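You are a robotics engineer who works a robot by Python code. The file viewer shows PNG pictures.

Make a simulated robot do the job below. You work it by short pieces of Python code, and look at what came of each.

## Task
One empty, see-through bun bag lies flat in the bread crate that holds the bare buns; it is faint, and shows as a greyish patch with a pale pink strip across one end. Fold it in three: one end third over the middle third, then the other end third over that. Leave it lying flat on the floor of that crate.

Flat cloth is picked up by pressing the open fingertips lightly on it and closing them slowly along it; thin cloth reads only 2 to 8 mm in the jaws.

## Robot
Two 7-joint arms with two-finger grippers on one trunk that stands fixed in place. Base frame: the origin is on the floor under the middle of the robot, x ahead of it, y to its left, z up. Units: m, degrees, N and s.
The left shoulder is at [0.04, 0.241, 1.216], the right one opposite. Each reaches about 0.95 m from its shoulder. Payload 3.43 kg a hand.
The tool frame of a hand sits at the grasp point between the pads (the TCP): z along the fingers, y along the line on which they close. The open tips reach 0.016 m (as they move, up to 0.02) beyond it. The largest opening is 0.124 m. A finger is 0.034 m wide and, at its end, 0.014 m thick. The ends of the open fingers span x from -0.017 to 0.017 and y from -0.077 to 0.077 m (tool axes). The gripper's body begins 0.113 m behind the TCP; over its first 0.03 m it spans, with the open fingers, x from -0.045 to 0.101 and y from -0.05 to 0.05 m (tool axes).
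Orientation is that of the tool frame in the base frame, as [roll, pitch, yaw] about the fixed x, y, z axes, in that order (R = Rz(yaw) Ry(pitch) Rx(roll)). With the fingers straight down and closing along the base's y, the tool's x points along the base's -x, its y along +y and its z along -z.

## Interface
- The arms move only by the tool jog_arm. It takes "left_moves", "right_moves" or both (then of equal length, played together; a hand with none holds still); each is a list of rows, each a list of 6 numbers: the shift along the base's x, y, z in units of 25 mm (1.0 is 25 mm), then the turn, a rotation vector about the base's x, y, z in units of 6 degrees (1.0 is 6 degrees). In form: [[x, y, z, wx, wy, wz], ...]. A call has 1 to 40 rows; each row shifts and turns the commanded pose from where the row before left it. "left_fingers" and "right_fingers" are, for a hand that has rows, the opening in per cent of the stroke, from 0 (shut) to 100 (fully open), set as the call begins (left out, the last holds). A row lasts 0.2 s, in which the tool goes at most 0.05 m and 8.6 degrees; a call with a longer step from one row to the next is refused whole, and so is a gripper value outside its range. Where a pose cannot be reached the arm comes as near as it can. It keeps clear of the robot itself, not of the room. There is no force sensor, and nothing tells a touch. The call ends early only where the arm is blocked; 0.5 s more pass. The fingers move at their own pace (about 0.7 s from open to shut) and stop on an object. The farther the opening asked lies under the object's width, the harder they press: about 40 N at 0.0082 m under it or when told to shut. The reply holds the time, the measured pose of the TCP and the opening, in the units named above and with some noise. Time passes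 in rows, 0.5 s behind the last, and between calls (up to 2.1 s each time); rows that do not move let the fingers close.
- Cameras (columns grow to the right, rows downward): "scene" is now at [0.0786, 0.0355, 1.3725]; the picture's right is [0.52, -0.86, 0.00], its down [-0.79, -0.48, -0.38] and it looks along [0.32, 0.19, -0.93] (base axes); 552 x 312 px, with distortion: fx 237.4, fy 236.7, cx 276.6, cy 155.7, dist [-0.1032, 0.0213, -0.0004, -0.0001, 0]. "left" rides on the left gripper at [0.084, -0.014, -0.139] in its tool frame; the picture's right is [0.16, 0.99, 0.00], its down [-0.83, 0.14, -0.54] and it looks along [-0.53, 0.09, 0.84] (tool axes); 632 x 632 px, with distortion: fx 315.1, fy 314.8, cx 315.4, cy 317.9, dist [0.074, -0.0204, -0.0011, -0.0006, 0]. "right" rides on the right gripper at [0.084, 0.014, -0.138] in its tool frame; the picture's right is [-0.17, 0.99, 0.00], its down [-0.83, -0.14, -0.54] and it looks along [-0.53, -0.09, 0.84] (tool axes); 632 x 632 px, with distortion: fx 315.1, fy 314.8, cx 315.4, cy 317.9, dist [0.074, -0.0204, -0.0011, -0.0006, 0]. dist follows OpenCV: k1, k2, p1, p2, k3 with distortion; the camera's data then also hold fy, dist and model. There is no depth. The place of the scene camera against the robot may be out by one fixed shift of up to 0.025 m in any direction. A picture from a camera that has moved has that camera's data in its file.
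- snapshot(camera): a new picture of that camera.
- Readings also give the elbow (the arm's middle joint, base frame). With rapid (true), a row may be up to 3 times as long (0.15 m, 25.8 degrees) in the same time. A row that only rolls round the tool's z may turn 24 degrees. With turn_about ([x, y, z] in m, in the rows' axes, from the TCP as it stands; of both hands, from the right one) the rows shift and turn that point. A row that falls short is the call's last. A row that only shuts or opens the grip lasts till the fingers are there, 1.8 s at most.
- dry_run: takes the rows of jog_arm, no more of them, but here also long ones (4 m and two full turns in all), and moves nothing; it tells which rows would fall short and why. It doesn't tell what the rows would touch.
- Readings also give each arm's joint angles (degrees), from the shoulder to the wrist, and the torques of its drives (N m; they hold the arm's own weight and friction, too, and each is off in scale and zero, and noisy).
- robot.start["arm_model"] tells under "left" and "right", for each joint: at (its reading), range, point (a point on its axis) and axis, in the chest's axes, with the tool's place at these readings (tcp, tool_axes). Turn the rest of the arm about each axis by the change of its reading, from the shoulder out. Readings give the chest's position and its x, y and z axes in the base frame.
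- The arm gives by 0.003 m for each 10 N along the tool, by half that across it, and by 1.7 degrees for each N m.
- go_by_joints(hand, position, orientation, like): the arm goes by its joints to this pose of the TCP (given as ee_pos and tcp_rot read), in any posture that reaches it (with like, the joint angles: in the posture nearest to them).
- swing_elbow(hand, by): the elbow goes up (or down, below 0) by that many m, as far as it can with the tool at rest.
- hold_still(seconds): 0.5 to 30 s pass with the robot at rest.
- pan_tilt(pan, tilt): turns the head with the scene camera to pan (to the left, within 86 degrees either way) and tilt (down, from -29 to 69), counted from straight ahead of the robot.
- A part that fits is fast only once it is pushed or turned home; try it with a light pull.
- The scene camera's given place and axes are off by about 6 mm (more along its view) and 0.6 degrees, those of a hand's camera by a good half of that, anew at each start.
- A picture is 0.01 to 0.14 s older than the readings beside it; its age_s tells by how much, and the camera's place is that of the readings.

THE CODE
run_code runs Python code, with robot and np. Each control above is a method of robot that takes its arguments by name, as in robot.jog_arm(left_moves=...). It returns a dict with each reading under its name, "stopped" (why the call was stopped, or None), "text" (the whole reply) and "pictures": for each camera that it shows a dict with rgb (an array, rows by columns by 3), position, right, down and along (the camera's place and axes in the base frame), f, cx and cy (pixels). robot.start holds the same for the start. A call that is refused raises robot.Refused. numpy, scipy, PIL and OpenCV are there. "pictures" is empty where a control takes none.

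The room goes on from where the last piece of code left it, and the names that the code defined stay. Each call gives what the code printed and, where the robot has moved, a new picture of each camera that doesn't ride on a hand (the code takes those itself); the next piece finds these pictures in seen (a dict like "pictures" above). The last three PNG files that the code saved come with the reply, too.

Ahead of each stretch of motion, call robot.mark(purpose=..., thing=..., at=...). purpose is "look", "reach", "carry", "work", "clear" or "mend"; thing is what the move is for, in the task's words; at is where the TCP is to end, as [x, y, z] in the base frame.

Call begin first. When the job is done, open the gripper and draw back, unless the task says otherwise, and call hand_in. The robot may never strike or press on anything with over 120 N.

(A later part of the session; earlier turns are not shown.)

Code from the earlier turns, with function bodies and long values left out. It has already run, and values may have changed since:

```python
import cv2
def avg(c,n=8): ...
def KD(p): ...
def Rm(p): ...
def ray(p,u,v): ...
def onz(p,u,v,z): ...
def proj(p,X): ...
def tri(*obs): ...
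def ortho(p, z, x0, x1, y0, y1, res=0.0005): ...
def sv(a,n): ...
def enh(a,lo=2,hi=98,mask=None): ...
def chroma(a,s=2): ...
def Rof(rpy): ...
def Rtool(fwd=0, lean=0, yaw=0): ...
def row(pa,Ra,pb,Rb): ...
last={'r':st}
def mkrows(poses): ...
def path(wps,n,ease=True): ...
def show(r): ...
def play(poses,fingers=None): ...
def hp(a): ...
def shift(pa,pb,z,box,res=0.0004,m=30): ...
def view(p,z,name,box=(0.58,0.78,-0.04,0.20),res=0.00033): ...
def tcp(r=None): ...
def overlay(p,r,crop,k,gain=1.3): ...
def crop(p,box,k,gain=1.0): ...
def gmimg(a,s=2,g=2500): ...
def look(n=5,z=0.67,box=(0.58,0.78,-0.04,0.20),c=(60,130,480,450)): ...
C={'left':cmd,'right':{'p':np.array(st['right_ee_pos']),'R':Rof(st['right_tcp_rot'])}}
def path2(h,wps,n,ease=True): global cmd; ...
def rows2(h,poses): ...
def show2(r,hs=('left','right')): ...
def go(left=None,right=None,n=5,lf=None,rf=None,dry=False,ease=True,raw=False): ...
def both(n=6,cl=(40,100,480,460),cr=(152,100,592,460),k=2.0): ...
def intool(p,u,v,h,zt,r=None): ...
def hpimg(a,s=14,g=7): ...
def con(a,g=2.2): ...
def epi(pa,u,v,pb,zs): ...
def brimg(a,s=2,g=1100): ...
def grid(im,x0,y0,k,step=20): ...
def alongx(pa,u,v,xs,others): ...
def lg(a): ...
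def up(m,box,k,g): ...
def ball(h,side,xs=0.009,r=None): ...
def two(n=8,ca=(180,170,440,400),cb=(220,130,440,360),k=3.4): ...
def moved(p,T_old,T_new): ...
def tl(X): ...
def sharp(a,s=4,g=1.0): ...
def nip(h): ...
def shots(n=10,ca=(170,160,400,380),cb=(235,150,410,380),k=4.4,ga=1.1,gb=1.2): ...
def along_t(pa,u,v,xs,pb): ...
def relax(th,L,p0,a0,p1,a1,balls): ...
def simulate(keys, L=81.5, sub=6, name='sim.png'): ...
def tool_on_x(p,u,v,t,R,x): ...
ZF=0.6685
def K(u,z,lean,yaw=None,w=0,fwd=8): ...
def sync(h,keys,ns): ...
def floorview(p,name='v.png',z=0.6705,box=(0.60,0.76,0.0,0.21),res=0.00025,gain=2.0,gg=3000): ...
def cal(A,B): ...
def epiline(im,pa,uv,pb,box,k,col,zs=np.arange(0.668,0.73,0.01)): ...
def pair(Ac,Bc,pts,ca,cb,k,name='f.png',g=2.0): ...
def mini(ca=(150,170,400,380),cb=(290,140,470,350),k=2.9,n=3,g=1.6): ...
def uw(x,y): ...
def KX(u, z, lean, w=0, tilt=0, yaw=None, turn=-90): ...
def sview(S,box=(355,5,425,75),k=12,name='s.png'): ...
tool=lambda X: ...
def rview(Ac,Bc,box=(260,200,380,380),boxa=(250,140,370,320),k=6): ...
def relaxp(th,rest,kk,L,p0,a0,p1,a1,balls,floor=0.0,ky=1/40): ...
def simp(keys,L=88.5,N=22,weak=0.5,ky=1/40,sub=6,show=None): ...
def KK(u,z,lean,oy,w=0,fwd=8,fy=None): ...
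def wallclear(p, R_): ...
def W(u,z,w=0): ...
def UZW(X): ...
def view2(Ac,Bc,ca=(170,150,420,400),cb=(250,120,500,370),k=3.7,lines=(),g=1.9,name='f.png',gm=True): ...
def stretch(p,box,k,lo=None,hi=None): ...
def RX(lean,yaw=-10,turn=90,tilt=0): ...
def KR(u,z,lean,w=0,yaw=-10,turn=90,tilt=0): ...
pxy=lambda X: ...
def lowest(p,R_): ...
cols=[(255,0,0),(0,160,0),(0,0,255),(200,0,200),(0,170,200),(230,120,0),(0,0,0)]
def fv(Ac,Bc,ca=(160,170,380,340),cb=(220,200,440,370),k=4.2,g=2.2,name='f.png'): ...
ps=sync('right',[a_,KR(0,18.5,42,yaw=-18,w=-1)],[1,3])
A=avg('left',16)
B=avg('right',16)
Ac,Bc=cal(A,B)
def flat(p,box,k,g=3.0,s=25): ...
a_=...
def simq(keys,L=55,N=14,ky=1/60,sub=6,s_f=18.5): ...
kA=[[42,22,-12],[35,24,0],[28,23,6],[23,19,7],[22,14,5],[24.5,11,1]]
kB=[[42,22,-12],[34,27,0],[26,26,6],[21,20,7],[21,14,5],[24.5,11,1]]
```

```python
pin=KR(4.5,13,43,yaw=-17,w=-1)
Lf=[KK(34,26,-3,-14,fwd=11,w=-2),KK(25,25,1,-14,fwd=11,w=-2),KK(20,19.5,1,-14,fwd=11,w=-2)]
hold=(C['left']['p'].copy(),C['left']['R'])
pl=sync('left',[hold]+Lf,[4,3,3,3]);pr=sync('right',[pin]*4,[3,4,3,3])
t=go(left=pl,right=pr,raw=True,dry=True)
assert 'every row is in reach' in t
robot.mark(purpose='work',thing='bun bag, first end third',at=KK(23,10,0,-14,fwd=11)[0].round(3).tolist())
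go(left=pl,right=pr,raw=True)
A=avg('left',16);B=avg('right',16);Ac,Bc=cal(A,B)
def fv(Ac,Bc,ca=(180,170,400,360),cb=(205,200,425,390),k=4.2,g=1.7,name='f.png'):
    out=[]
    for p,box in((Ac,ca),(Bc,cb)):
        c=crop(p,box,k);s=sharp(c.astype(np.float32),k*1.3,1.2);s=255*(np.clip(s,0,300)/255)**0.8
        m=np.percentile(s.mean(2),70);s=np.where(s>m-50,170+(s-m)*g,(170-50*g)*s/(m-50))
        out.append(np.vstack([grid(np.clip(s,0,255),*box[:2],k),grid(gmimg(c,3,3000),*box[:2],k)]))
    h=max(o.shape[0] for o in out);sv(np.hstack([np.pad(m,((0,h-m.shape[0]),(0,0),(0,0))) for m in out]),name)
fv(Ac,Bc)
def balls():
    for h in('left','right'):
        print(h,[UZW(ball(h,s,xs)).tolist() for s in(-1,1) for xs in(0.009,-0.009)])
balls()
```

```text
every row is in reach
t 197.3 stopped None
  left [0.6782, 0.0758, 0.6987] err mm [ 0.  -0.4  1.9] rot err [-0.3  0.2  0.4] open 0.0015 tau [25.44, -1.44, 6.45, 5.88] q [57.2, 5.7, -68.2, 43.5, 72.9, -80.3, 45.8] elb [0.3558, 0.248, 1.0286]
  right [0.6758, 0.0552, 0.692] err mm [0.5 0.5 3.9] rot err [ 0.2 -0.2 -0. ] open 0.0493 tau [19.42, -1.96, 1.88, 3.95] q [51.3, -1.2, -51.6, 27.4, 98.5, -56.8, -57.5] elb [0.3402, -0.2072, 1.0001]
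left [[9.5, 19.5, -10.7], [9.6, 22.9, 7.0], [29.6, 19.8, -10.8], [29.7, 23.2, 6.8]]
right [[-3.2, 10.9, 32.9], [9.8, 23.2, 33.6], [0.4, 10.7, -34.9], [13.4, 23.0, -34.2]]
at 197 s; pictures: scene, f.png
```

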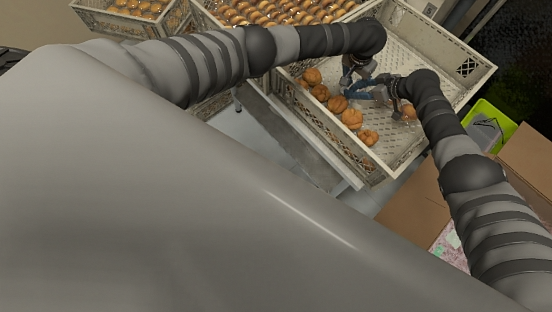

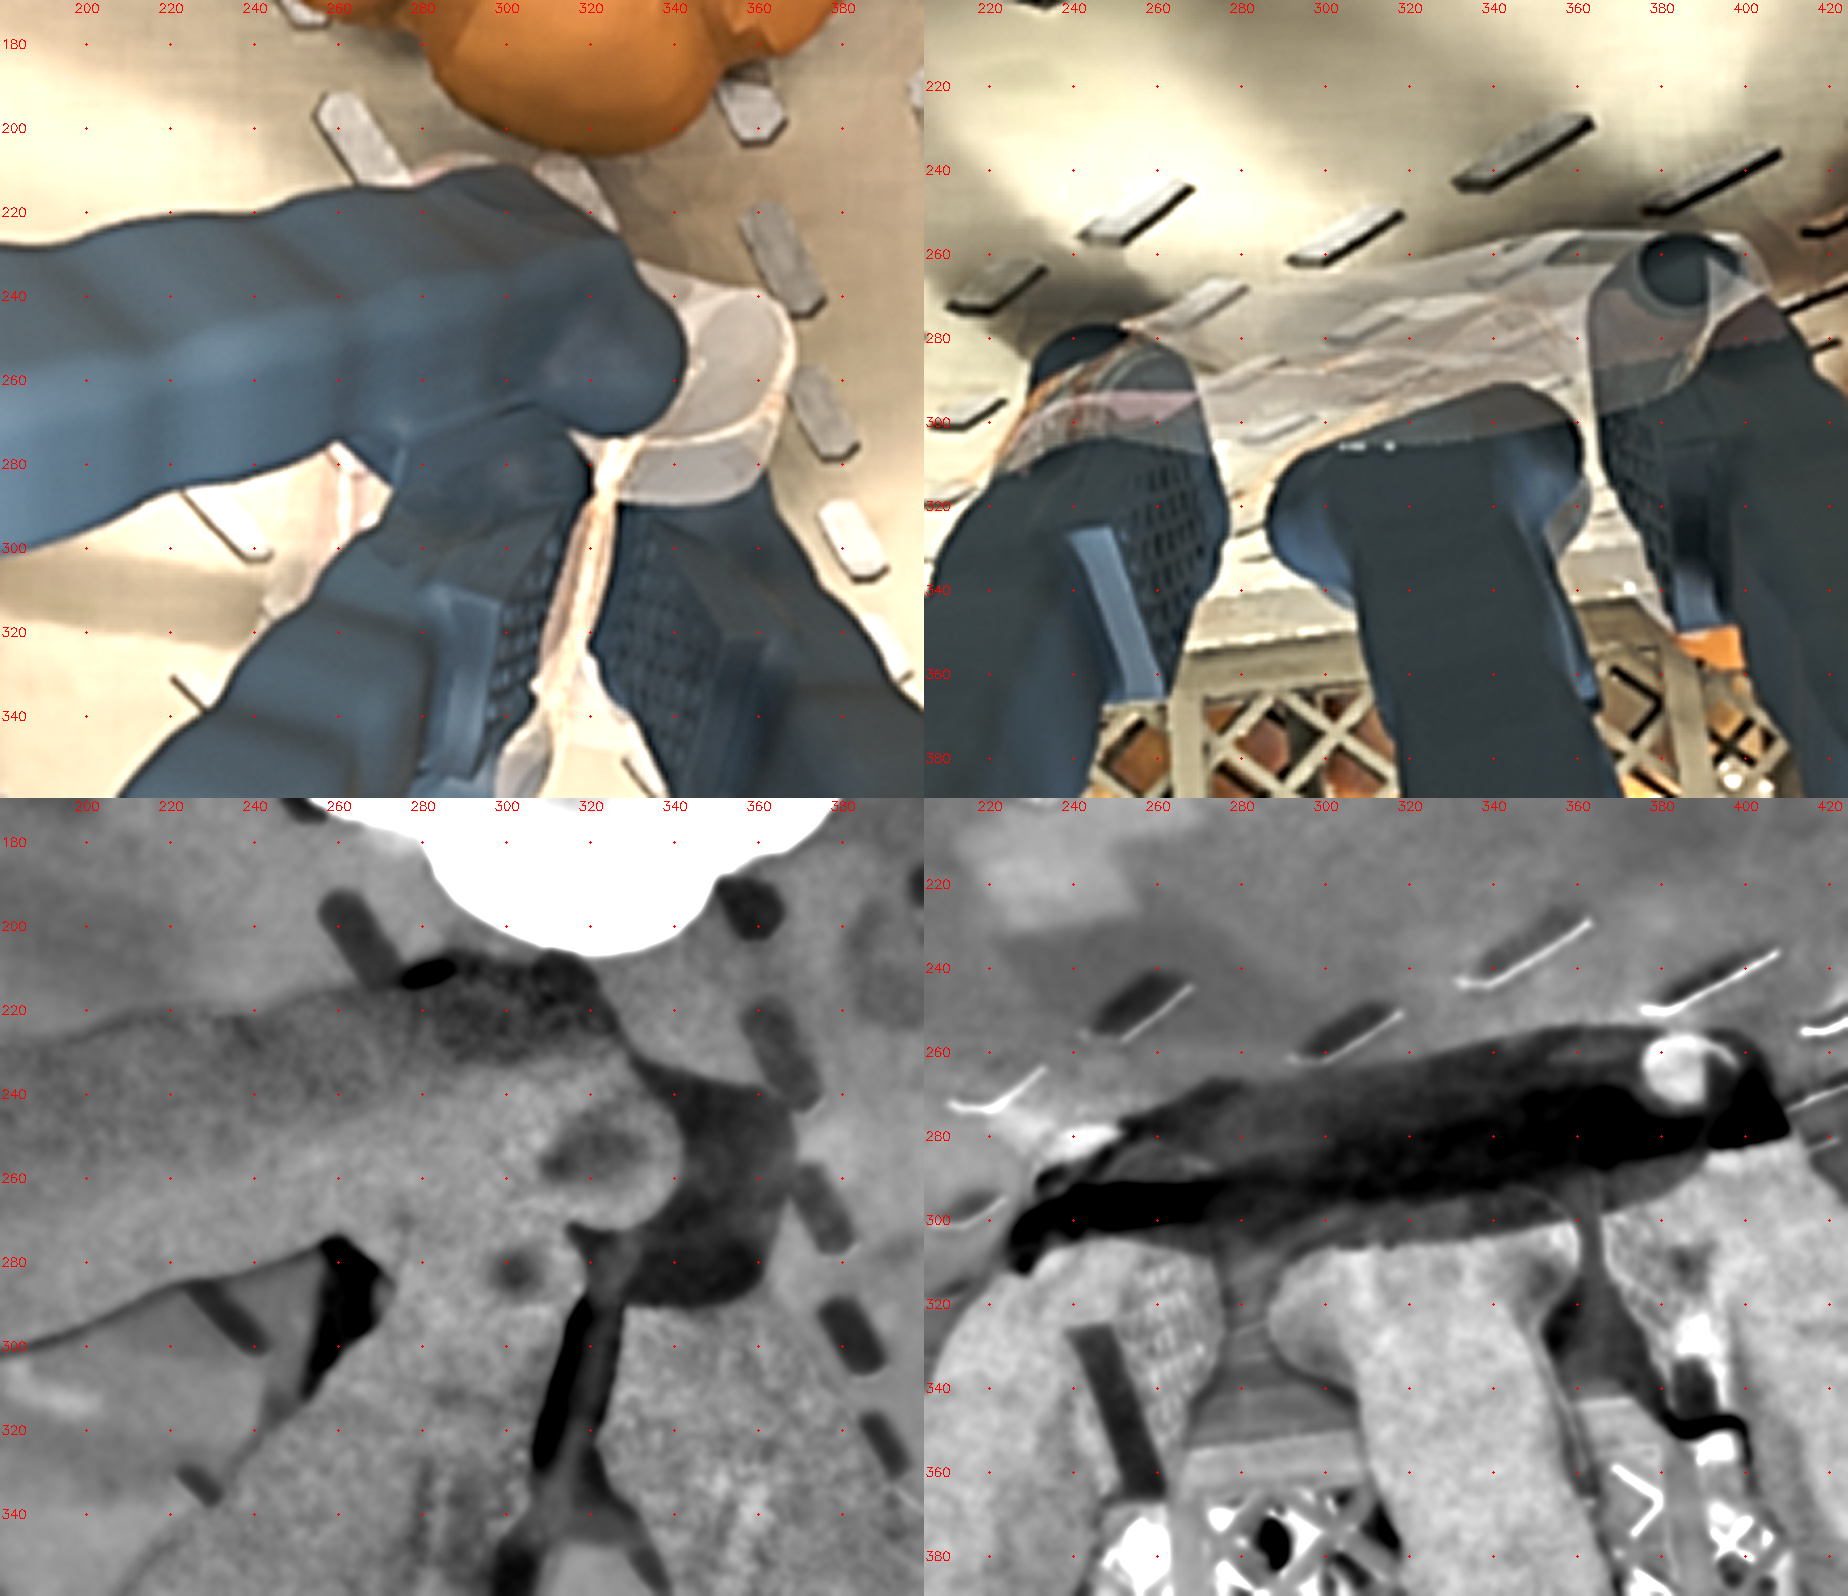

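```python
Lf=[KK(20,13.5,1,-14,fwd=9,w=-2),KK(22.5,7.5,-1,-14,fwd=7,w=-2)]
pl=sync('left',Lf,[3,3])
t=go(left=pl,raw=True,dry=True);assert 'every row is in reach' in t
go(left=pl,raw=True)
A=avg('left',16);B=avg('right',16);Ac,Bc=cal(A,B)
fv(Ac,Bc,ca=(200,190,420,400),cb=(205,200,425,410));balls();show2(last['r'],('right',))
```

```text
every row is in reach
t 199.0 stopped None
  left [0.678, 0.0778, 0.686] err mm [-1.5 -0.9  1.1] rot err [-0.4  0.2  0. ] open 0.0015 tau [25.12, -0.71, 4.93, 4.47] q [59.1, 0.1, -65.6, 29.2, 76.8, -79.2, 36.1] elb [0.3602, 0.2151, 1.038]
left [[11.1, 7.7, -12.2], [11.2, 9.9, 5.7], [31.2, 7.2, -12.2], [31.3, 9.4, 5.7]]
right [[-3.1, 11.0, 32.8], [10.0, 23.3, 33.5], [0.5, 10.8, -35.0], [13.6, 23.1, -34.3]]
t 199.0 stopped None
  right [0.6757, 0.0554, 0.6921] err mm [0.4 0.7 4. ] rot err [ 0.2 -0.2 -0. ] open 0.0493 tau [19.81, -1.94, 2.2, 3.95] q [51.3, -1.2, -51.6, 27.3, 98.6, -56.8, -57.6] elb [0.3402, -0.2072, 1.0001]
at 199 s; pictures: scene, f.png
```

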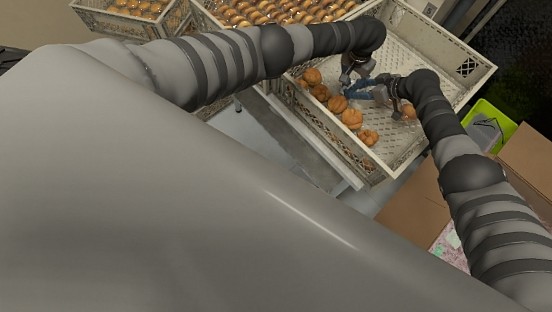

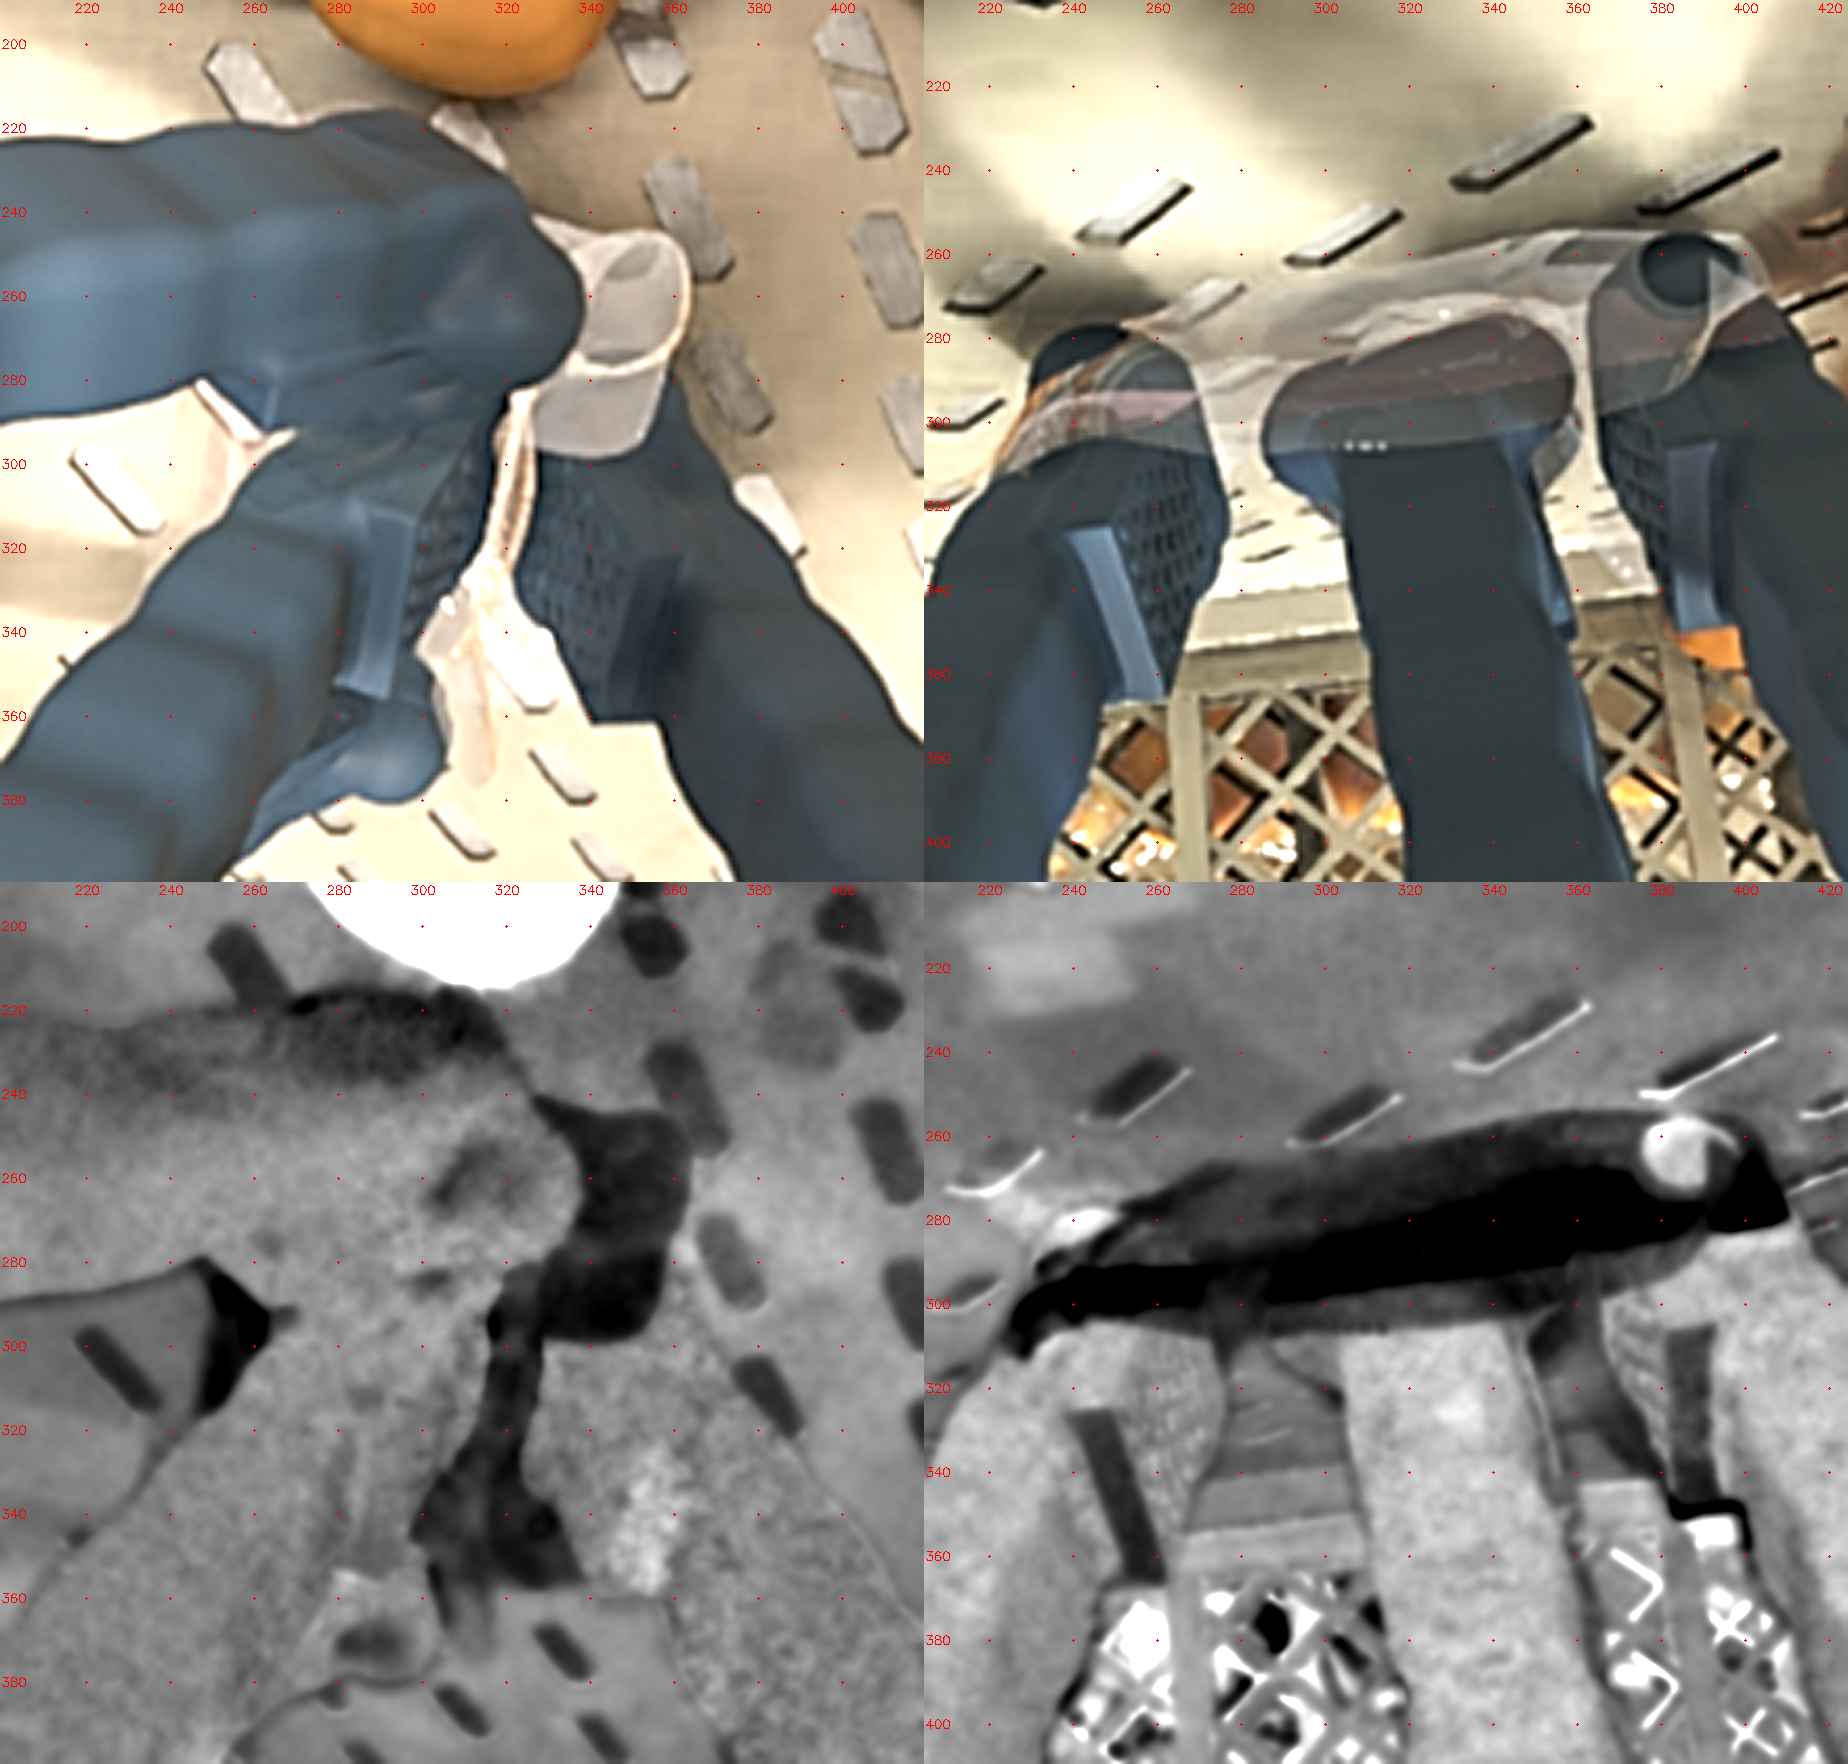

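```python
def KT(u,z,lean,o,side=1,w=0,fwd=9,yaw=-14):
    # left pose with the centre of one fingertip (side +1: the one toward +u) at (u,z,w), opening o mm
    R_=Rtool(fwd,lean,yaw);return (W(u,z,w)-R_.apply([0,side*(o/2+9.3)/1000,0.009]),R_)
o=18.6
Lk=[KK(22,12,-4,-14,fwd=8,w=-1.5),KK(22,15,-8,-14,fwd=8,w=-1),KT(33,19,-16,o,w=-0.5),KT(22,18,-20,o,w=-0.5),KT(17,7,-20,o,w=-0.5)]
pl=sync('left',Lk,[2,2,3,3,3])
print([wallclear(*a_)[0] for a_ in pl])
t=go(left=pl,raw=True,dry=True);assert 'every row is in reach' in t
robot.mark(purpose='work',thing='bun bag, first end third',at=pl[-1][0].round(3).tolist())
go(left=pl[:10],raw=True,lf=15)
A=avg('left',16);B=avg('right',16);Ac,Bc=cal(A,B)
fv(Ac,Bc,ca=(220,190,440,400),cb=(205,200,425,410));balls()
```

```text
[64, 61, 56, 50, 45, 41, 38, 38, 39, 39, 41, 43, 44]
every row is in reach
t 201.4 stopped None
  left [0.6772, 0.0643, 0.7021] err mm [0.2 0.5 0.9] rot err [-0.1 -0.  -0. ] open 0.0191 tau [26.13, -0.08, 5.83, 7.2] q [56.3, 5.4, -54.7, 32.6, 89.1, -77.8, 24.5] elb [0.3523, 0.2505, 1.0292]
left [[-13.1, 30.4, -9.3], [-12.2, 33.0, 8.5], [22.3, 17.5, -9.3], [23.2, 20.1, 8.5]]
right [[-3.3, 11.0, 32.9], [9.8, 23.3, 33.6], [0.4, 10.8, -34.9], [13.5, 23.1, -34.2]]
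at 201 s; pictures: scene, f.png
```

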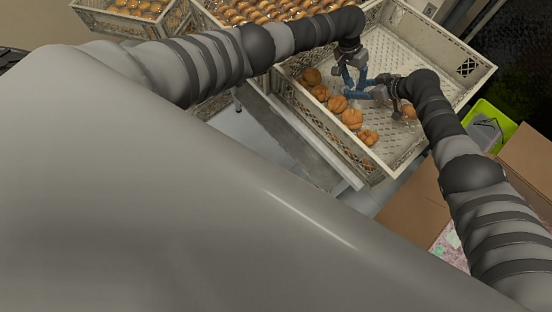

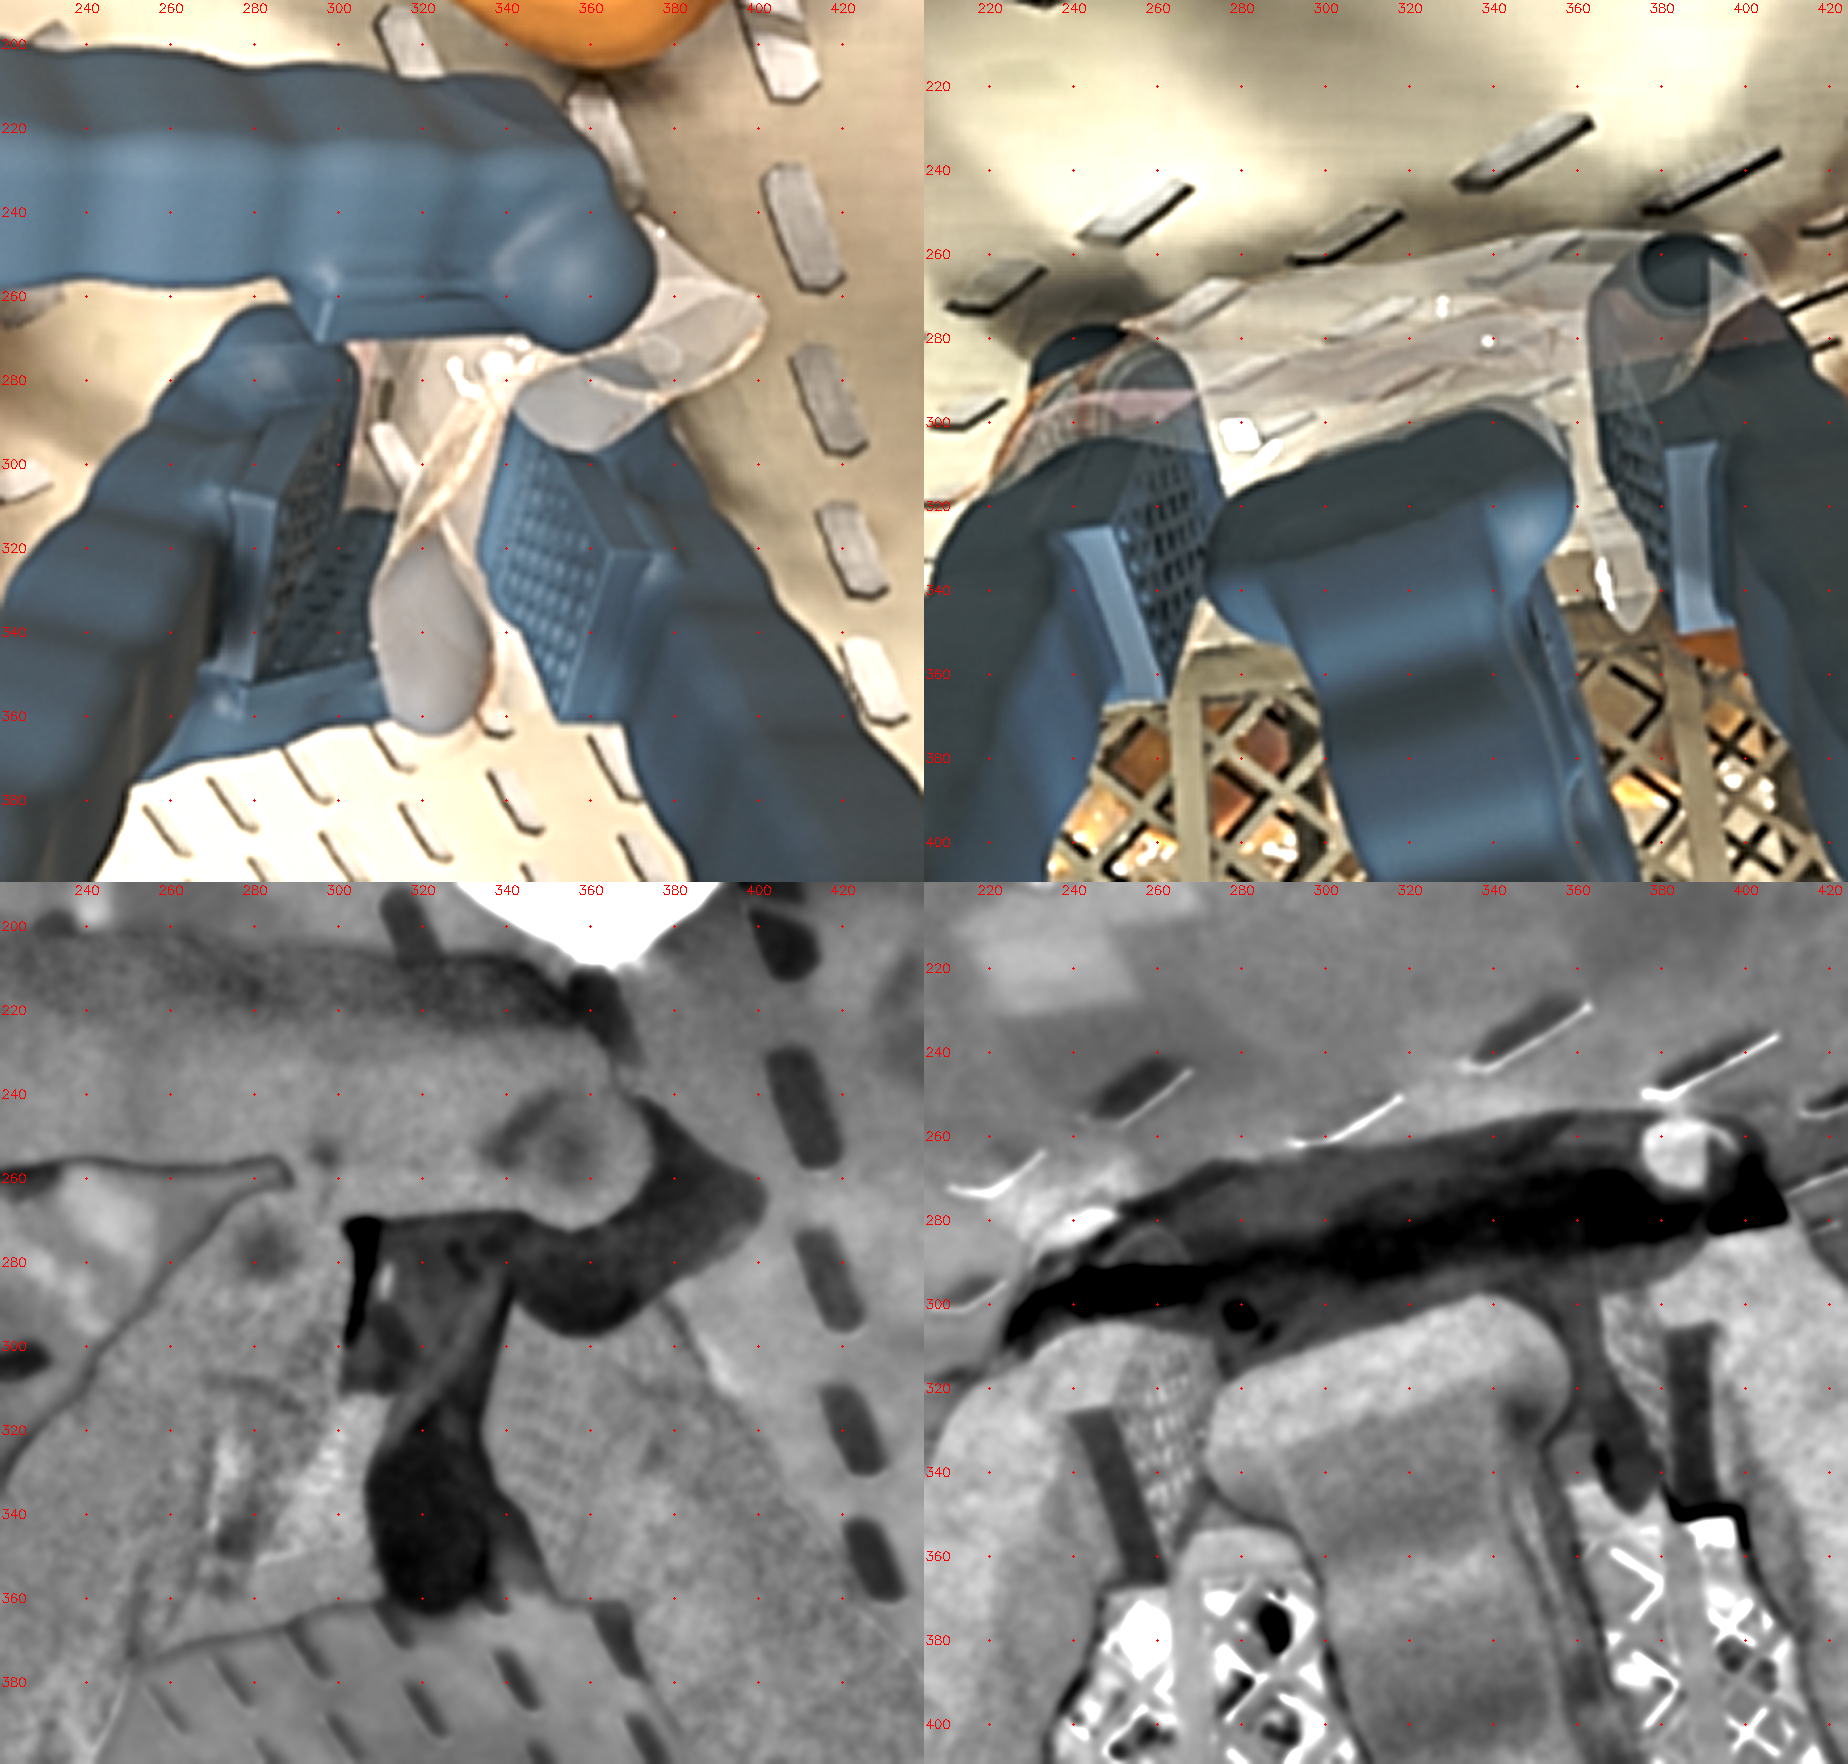

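```python
A=avg('left',30);B=avg('right',30);Ac,Bc=cal(A,B)
for n_,a_,b_ in [('near corner',(358,297),(375,350)),('edge',(342,287),(364,335)),('edge2',(335,283),(355,303))]:
    X,e=tri((Ac,*a_),(Bc,*b_));print(n_,UZW(X),e)
for n_,a_ in [('heel near',(401,265)),('near side',(372,242)),('far corner',(320,362)),('far edge',(307,340)),('far edge2',(313,318)),('far heel',(350,357)),('mid edge',(325,297))]:
    print(n_,[UZW(onz(Ac,*a_,ZF+z/1000)).tolist() for z in(2,12,22,32)])
ca=(280,230,420,380);cb=(260,260,400,370);k=6.5
def st(p,box,k,g=1.6):
    c=crop(p,box,k);s=sharp(c.astype(np.float32),k*1.3,1.2);s=255*(np.clip(s,0,300)/255)**0.8
    m=np.percentile(s.mean(2),75);s=np.where(s>m-50,160+(s-m)*g,(160-50*g)*s/(m-50)*1.3)
    return grid(np.clip(s,0,255),*box[:2],k)
a=st(Ac,ca,k);b=st(Bc,cb,k)
for uv,col in zip([(358,297),(342,287),(325,297),(313,318),(307,340),(320,362),(401,265)],cols):
    cv2.circle(a,tuple(int(v) for v in (np.array(uv)-ca[:2]+0.5)*k),6,col,1);epiline(b,Ac,uv,Bc,np.array(cb),k,col)
sv(np.hstack([a,np.pad(b,((0,a.shape[0]-b.shape[0]),(0,0),(0,0)))]),'f.png')
```

```text
near corner [ 24.8  44.7 -26.8] [array([ 0.6, -2. ]), array([-1.1,  1.1])]
edge [ 15.6  36.7 -22.5] [array([ 0.2, -0.8]), array([-0.5,  0.5])]
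edge2 [  8.8  22.1 -17.4] [array([ 1.7, -7.9]), array([-5.5,  5.2])]
heel near [[36.5, 2.0, -23.3], [36.5, 12.0, -28.7], [36.6, 22.0, -34.1], [36.6, 32.0, -39.5]]
near side [[18.6, 2.0, -30.4], [19.8, 12.0, -35.3], [21.0, 22.0, -40.2], [22.2, 32.0, -45.1]]
far corner [[7.5, 2.0, 72.8], [9.4, 12.0, 61.1], [11.4, 22.0, 49.4], [13.3, 32.0, 37.7]]
far edge [[-5.5, 2.0, 56.2], [-2.8, 12.0, 45.6], [0.0, 22.0, 35.0], [2.8, 32.0, 24.4]]
far edge2 [[-4.4, 2.0, 34.3], [-1.7, 12.0, 25.1], [1.0, 22.0, 15.9], [3.7, 32.0, 6.8]]
far heel [[27.2, 2.0, 55.7], [27.8, 12.0, 45.1], [28.4, 22.0, 34.5], [29.1, 32.0, 23.9]]
mid edge [[0.5, 2.0, 14.1], [2.9, 12.0, 6.2], [5.3, 22.0, -1.6], [7.7, 32.0, -9.5]]
at 201 s; pictures: f.png
```

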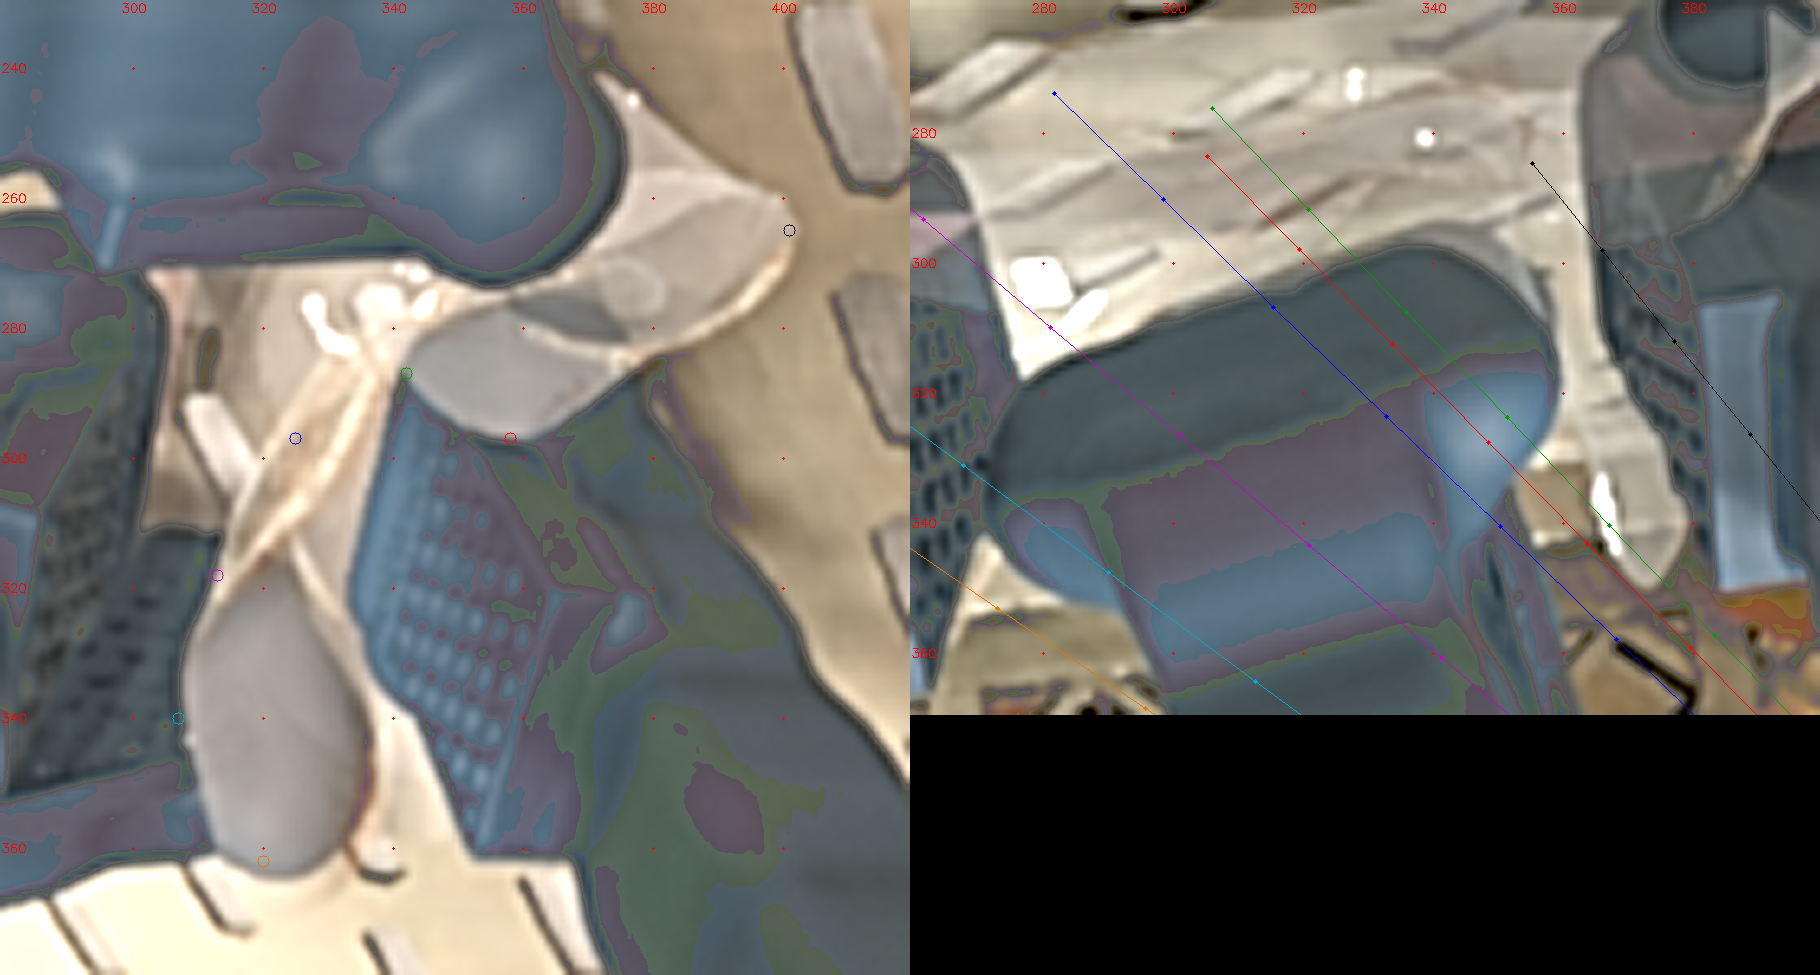

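```python
Lk=[KK(30,40,-12,-14,fwd=9,w=0),KK(72,44,-3,-14,fwd=9,w=0)]
hold=(C['right']['p'].copy(),C['right']['R'])
Rk=[KR(4.5,15,43,yaw=-17,w=-1),KR(-12,40,43,yaw=-17,w=0)]
pl=sync('left',Lk,[3,4]);pr=sync('right',Rk,[3,4])
print([wallclear(*a_)[0] for a_ in pl])
pr_all=sync('right',Rk+[KR(20,40,43,yaw=-18,w=1),KR(29,19,43,yaw=-18,w=1),KR(38,13,43,yaw=-18,w=1)],[3,4,4,3,2])
t=go(left=pl+[pl[-1]]*9,right=pr_all,raw=True,dry=True)
```

```text
[38, 38, 36, 33, 28, 23, 19]
right hand would fall short: row 16 (row 16: the arm is stretched; short by 0.004 m and 0.0 degrees; no clear posture reaches the last pose from here; it does with the tool turned by [-7.0, -21.0, -21.0] degrees about the base axes)
at 201 s; pictures: scene
```

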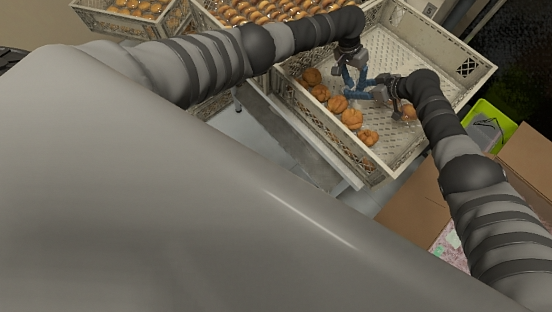

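```python
robot.mark(purpose='clear',thing='bun bag, first end third',at=pl[-1][0].round(3).tolist())
go(left=pl,right=pr,raw=True)
A=avg('left',16);B=avg('right',16);Ac,Bc=cal(A,B)
def fv(Ac,Bc,ca=(180,170,400,360),cb=(205,200,425,390),k=4.2,g=1.7,name='f.png',gm=True):
    out=[]
    for p,box in((Ac,ca),(Bc,cb)):
        c=crop(p,box,k);s=sharp(c.astype(np.float32),k*1.3,1.2);s=255*(np.clip(s,0,300)/255)**0.8
        y=s.mean(2,keepdims=True);m=np.percentile(y,70);y2=np.where(y>m-50,160+(y-m)*g,(160-50*g)*y/(m-50))
        s=y2+(s-y*np.median(s[y[...,0]>m]/y[y[...,0]>m],axis=0))*g*np.clip(y/m,0.4,1)
        ims=[grid(np.clip(s,0,255),*box[:2],k)]+([grid(gmimg(c,3,3000),*box[:2],k)] if gm else [])
        out.append(np.vstack(ims))
    h=max(o.shape[0] for o in out);sv(np.hstack([np.pad(m,((0,h-m.shape[0]),(0,0),(0,0))) for m in out]),name)
fv(Ac,Bc,ca=(130,150,350,340),cb=(205,180,425,370));balls()
```

```text
t 203.3 stopped None
  left [0.6928, 0.1256, 0.7225] err mm [-0.4 -1.1  1.1] rot err [-0.3  0.2 -0. ] open 0.0183 tau [27.93, 0.28, 6.68, 5.59] q [59.3, 10.1, -64.0, 42.0, 80.7, -83.5, 38.0] elb [0.3612, 0.2821, 1.0408]
  right [0.6718, 0.0395, 0.7153] err mm [-0.5  1.   0.2] rot err [-0.2 -0.  -0.1] open 0.0495 tau [23.02, -2.09, 5.1, 6.17] q [49.5, 5.6, -53.7, 41.4, 96.0, -59.2, -46.9] elb [0.3318, -0.2535, 0.9897]
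left [[52.3, 44.8, -9.0], [52.5, 47.6, 8.8], [89.2, 42.7, -9.0], [89.3, 45.4, 8.8]]
right [[-19.6, 34.1, 32.9], [-6.4, 46.4, 33.6], [-15.9, 34.0, -35.1], [-2.7, 46.3, -34.4]]
at 203 s; pictures: scene, f.png
```

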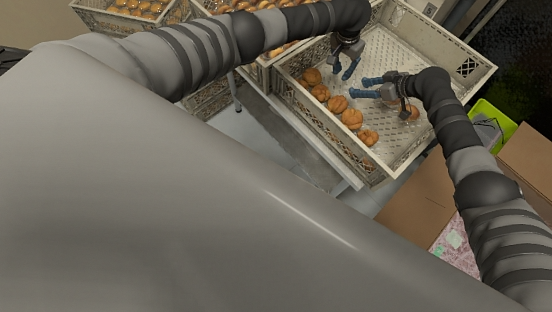

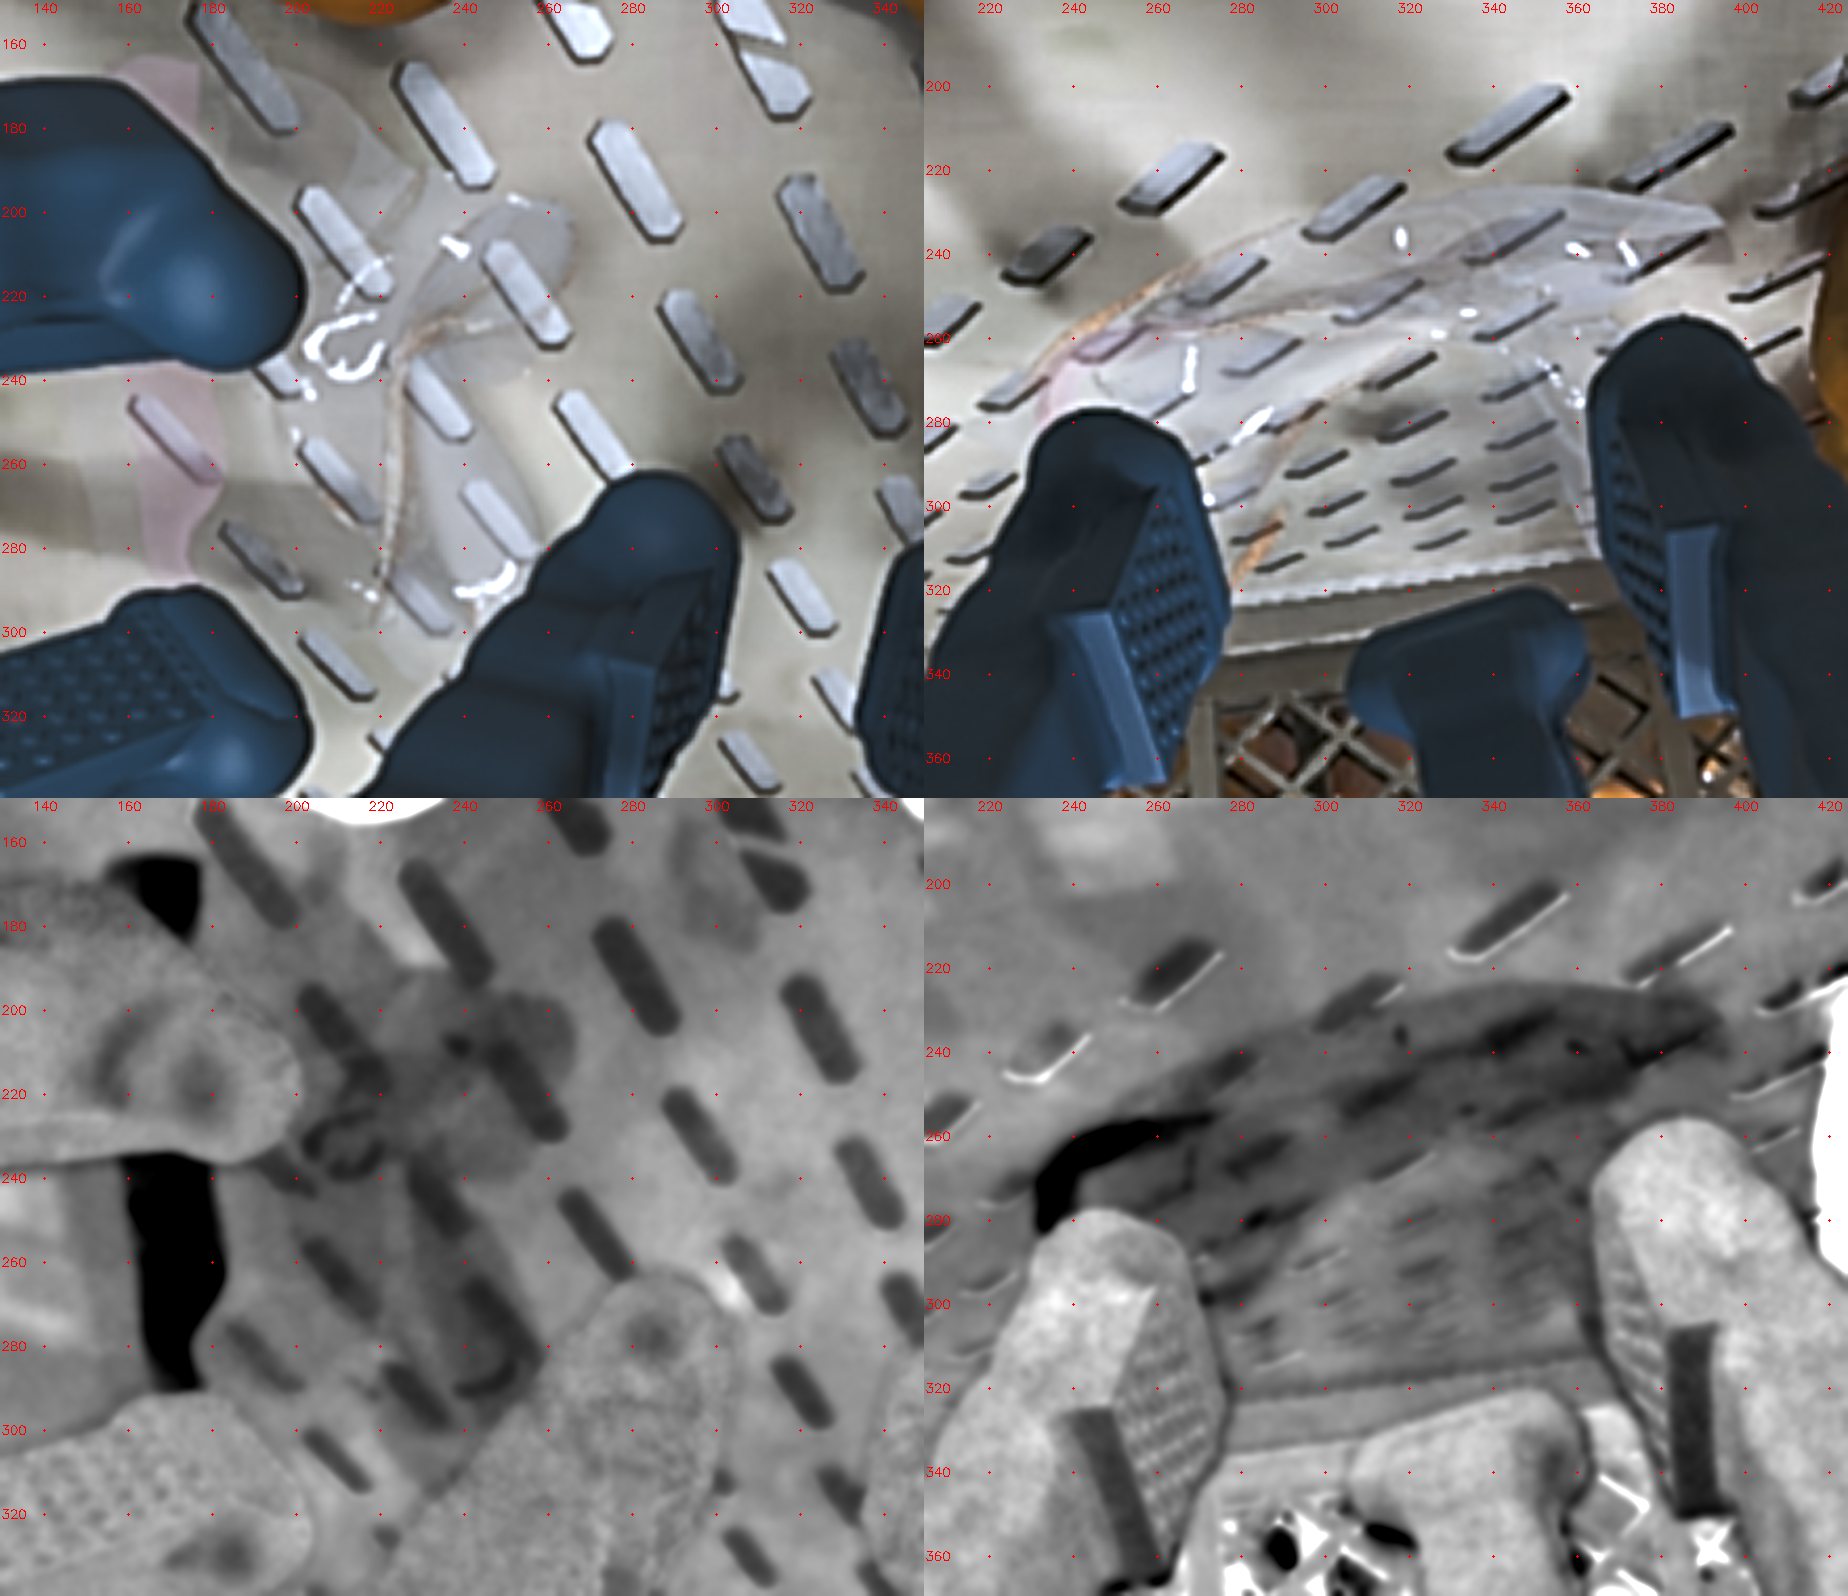

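```python
A=avg('left',40);B=avg('right',40);Ac,Bc=cal(A,B)
def en(p,box,k,g=2.6,s=14):
    c=crop(p,box,k).astype(np.float32);c=sharp(c,k*1.2,1.0);y=c.mean(2)
    m=(y>0.62*np.percentile(y,70)).astype(np.float32)[...,None]
    bg=(cv2.GaussianBlur(c*m,(0,0),s*k)+0.002*150)/(cv2.GaussianBlur(m,(0,0),s*k)[...,None]+0.002)
    q=c/bg;o=140+110*np.tanh((q-1)*g*1.5)
    o=np.where(cv2.GaussianBlur(m,(0,0),k)[...,None]<0.1,c*0.9,o)
    return grid(np.clip(o,0,255),*box[:2],k)
def ep(pts,ca,cb,k,g=2.6,name='f.png'):
    a=en(Ac,ca,k,g);b=en(Bc,cb,k,g)
    for uv,col in zip(pts,cols):
        cv2.circle(a,tuple(int(v) for v in (np.array(uv)-ca[:2]+0.5)*k),6,col,1);epiline(b,Ac,uv,Bc,np.array(cb),k,col)
    h=max(a.shape[0],b.shape[0]);sv(np.hstack([np.pad(m,((0,h-m.shape[0]),(0,0),(0,0))) for m in(a,b)]),name)
ep([(250,240),(226,232),(222,265),(218,295),(265,205),(258,280),(228,191)],(145,155,285,325),(220,205,405,335),5.8)
```

```text
at 203 s; pictures: f.png
```

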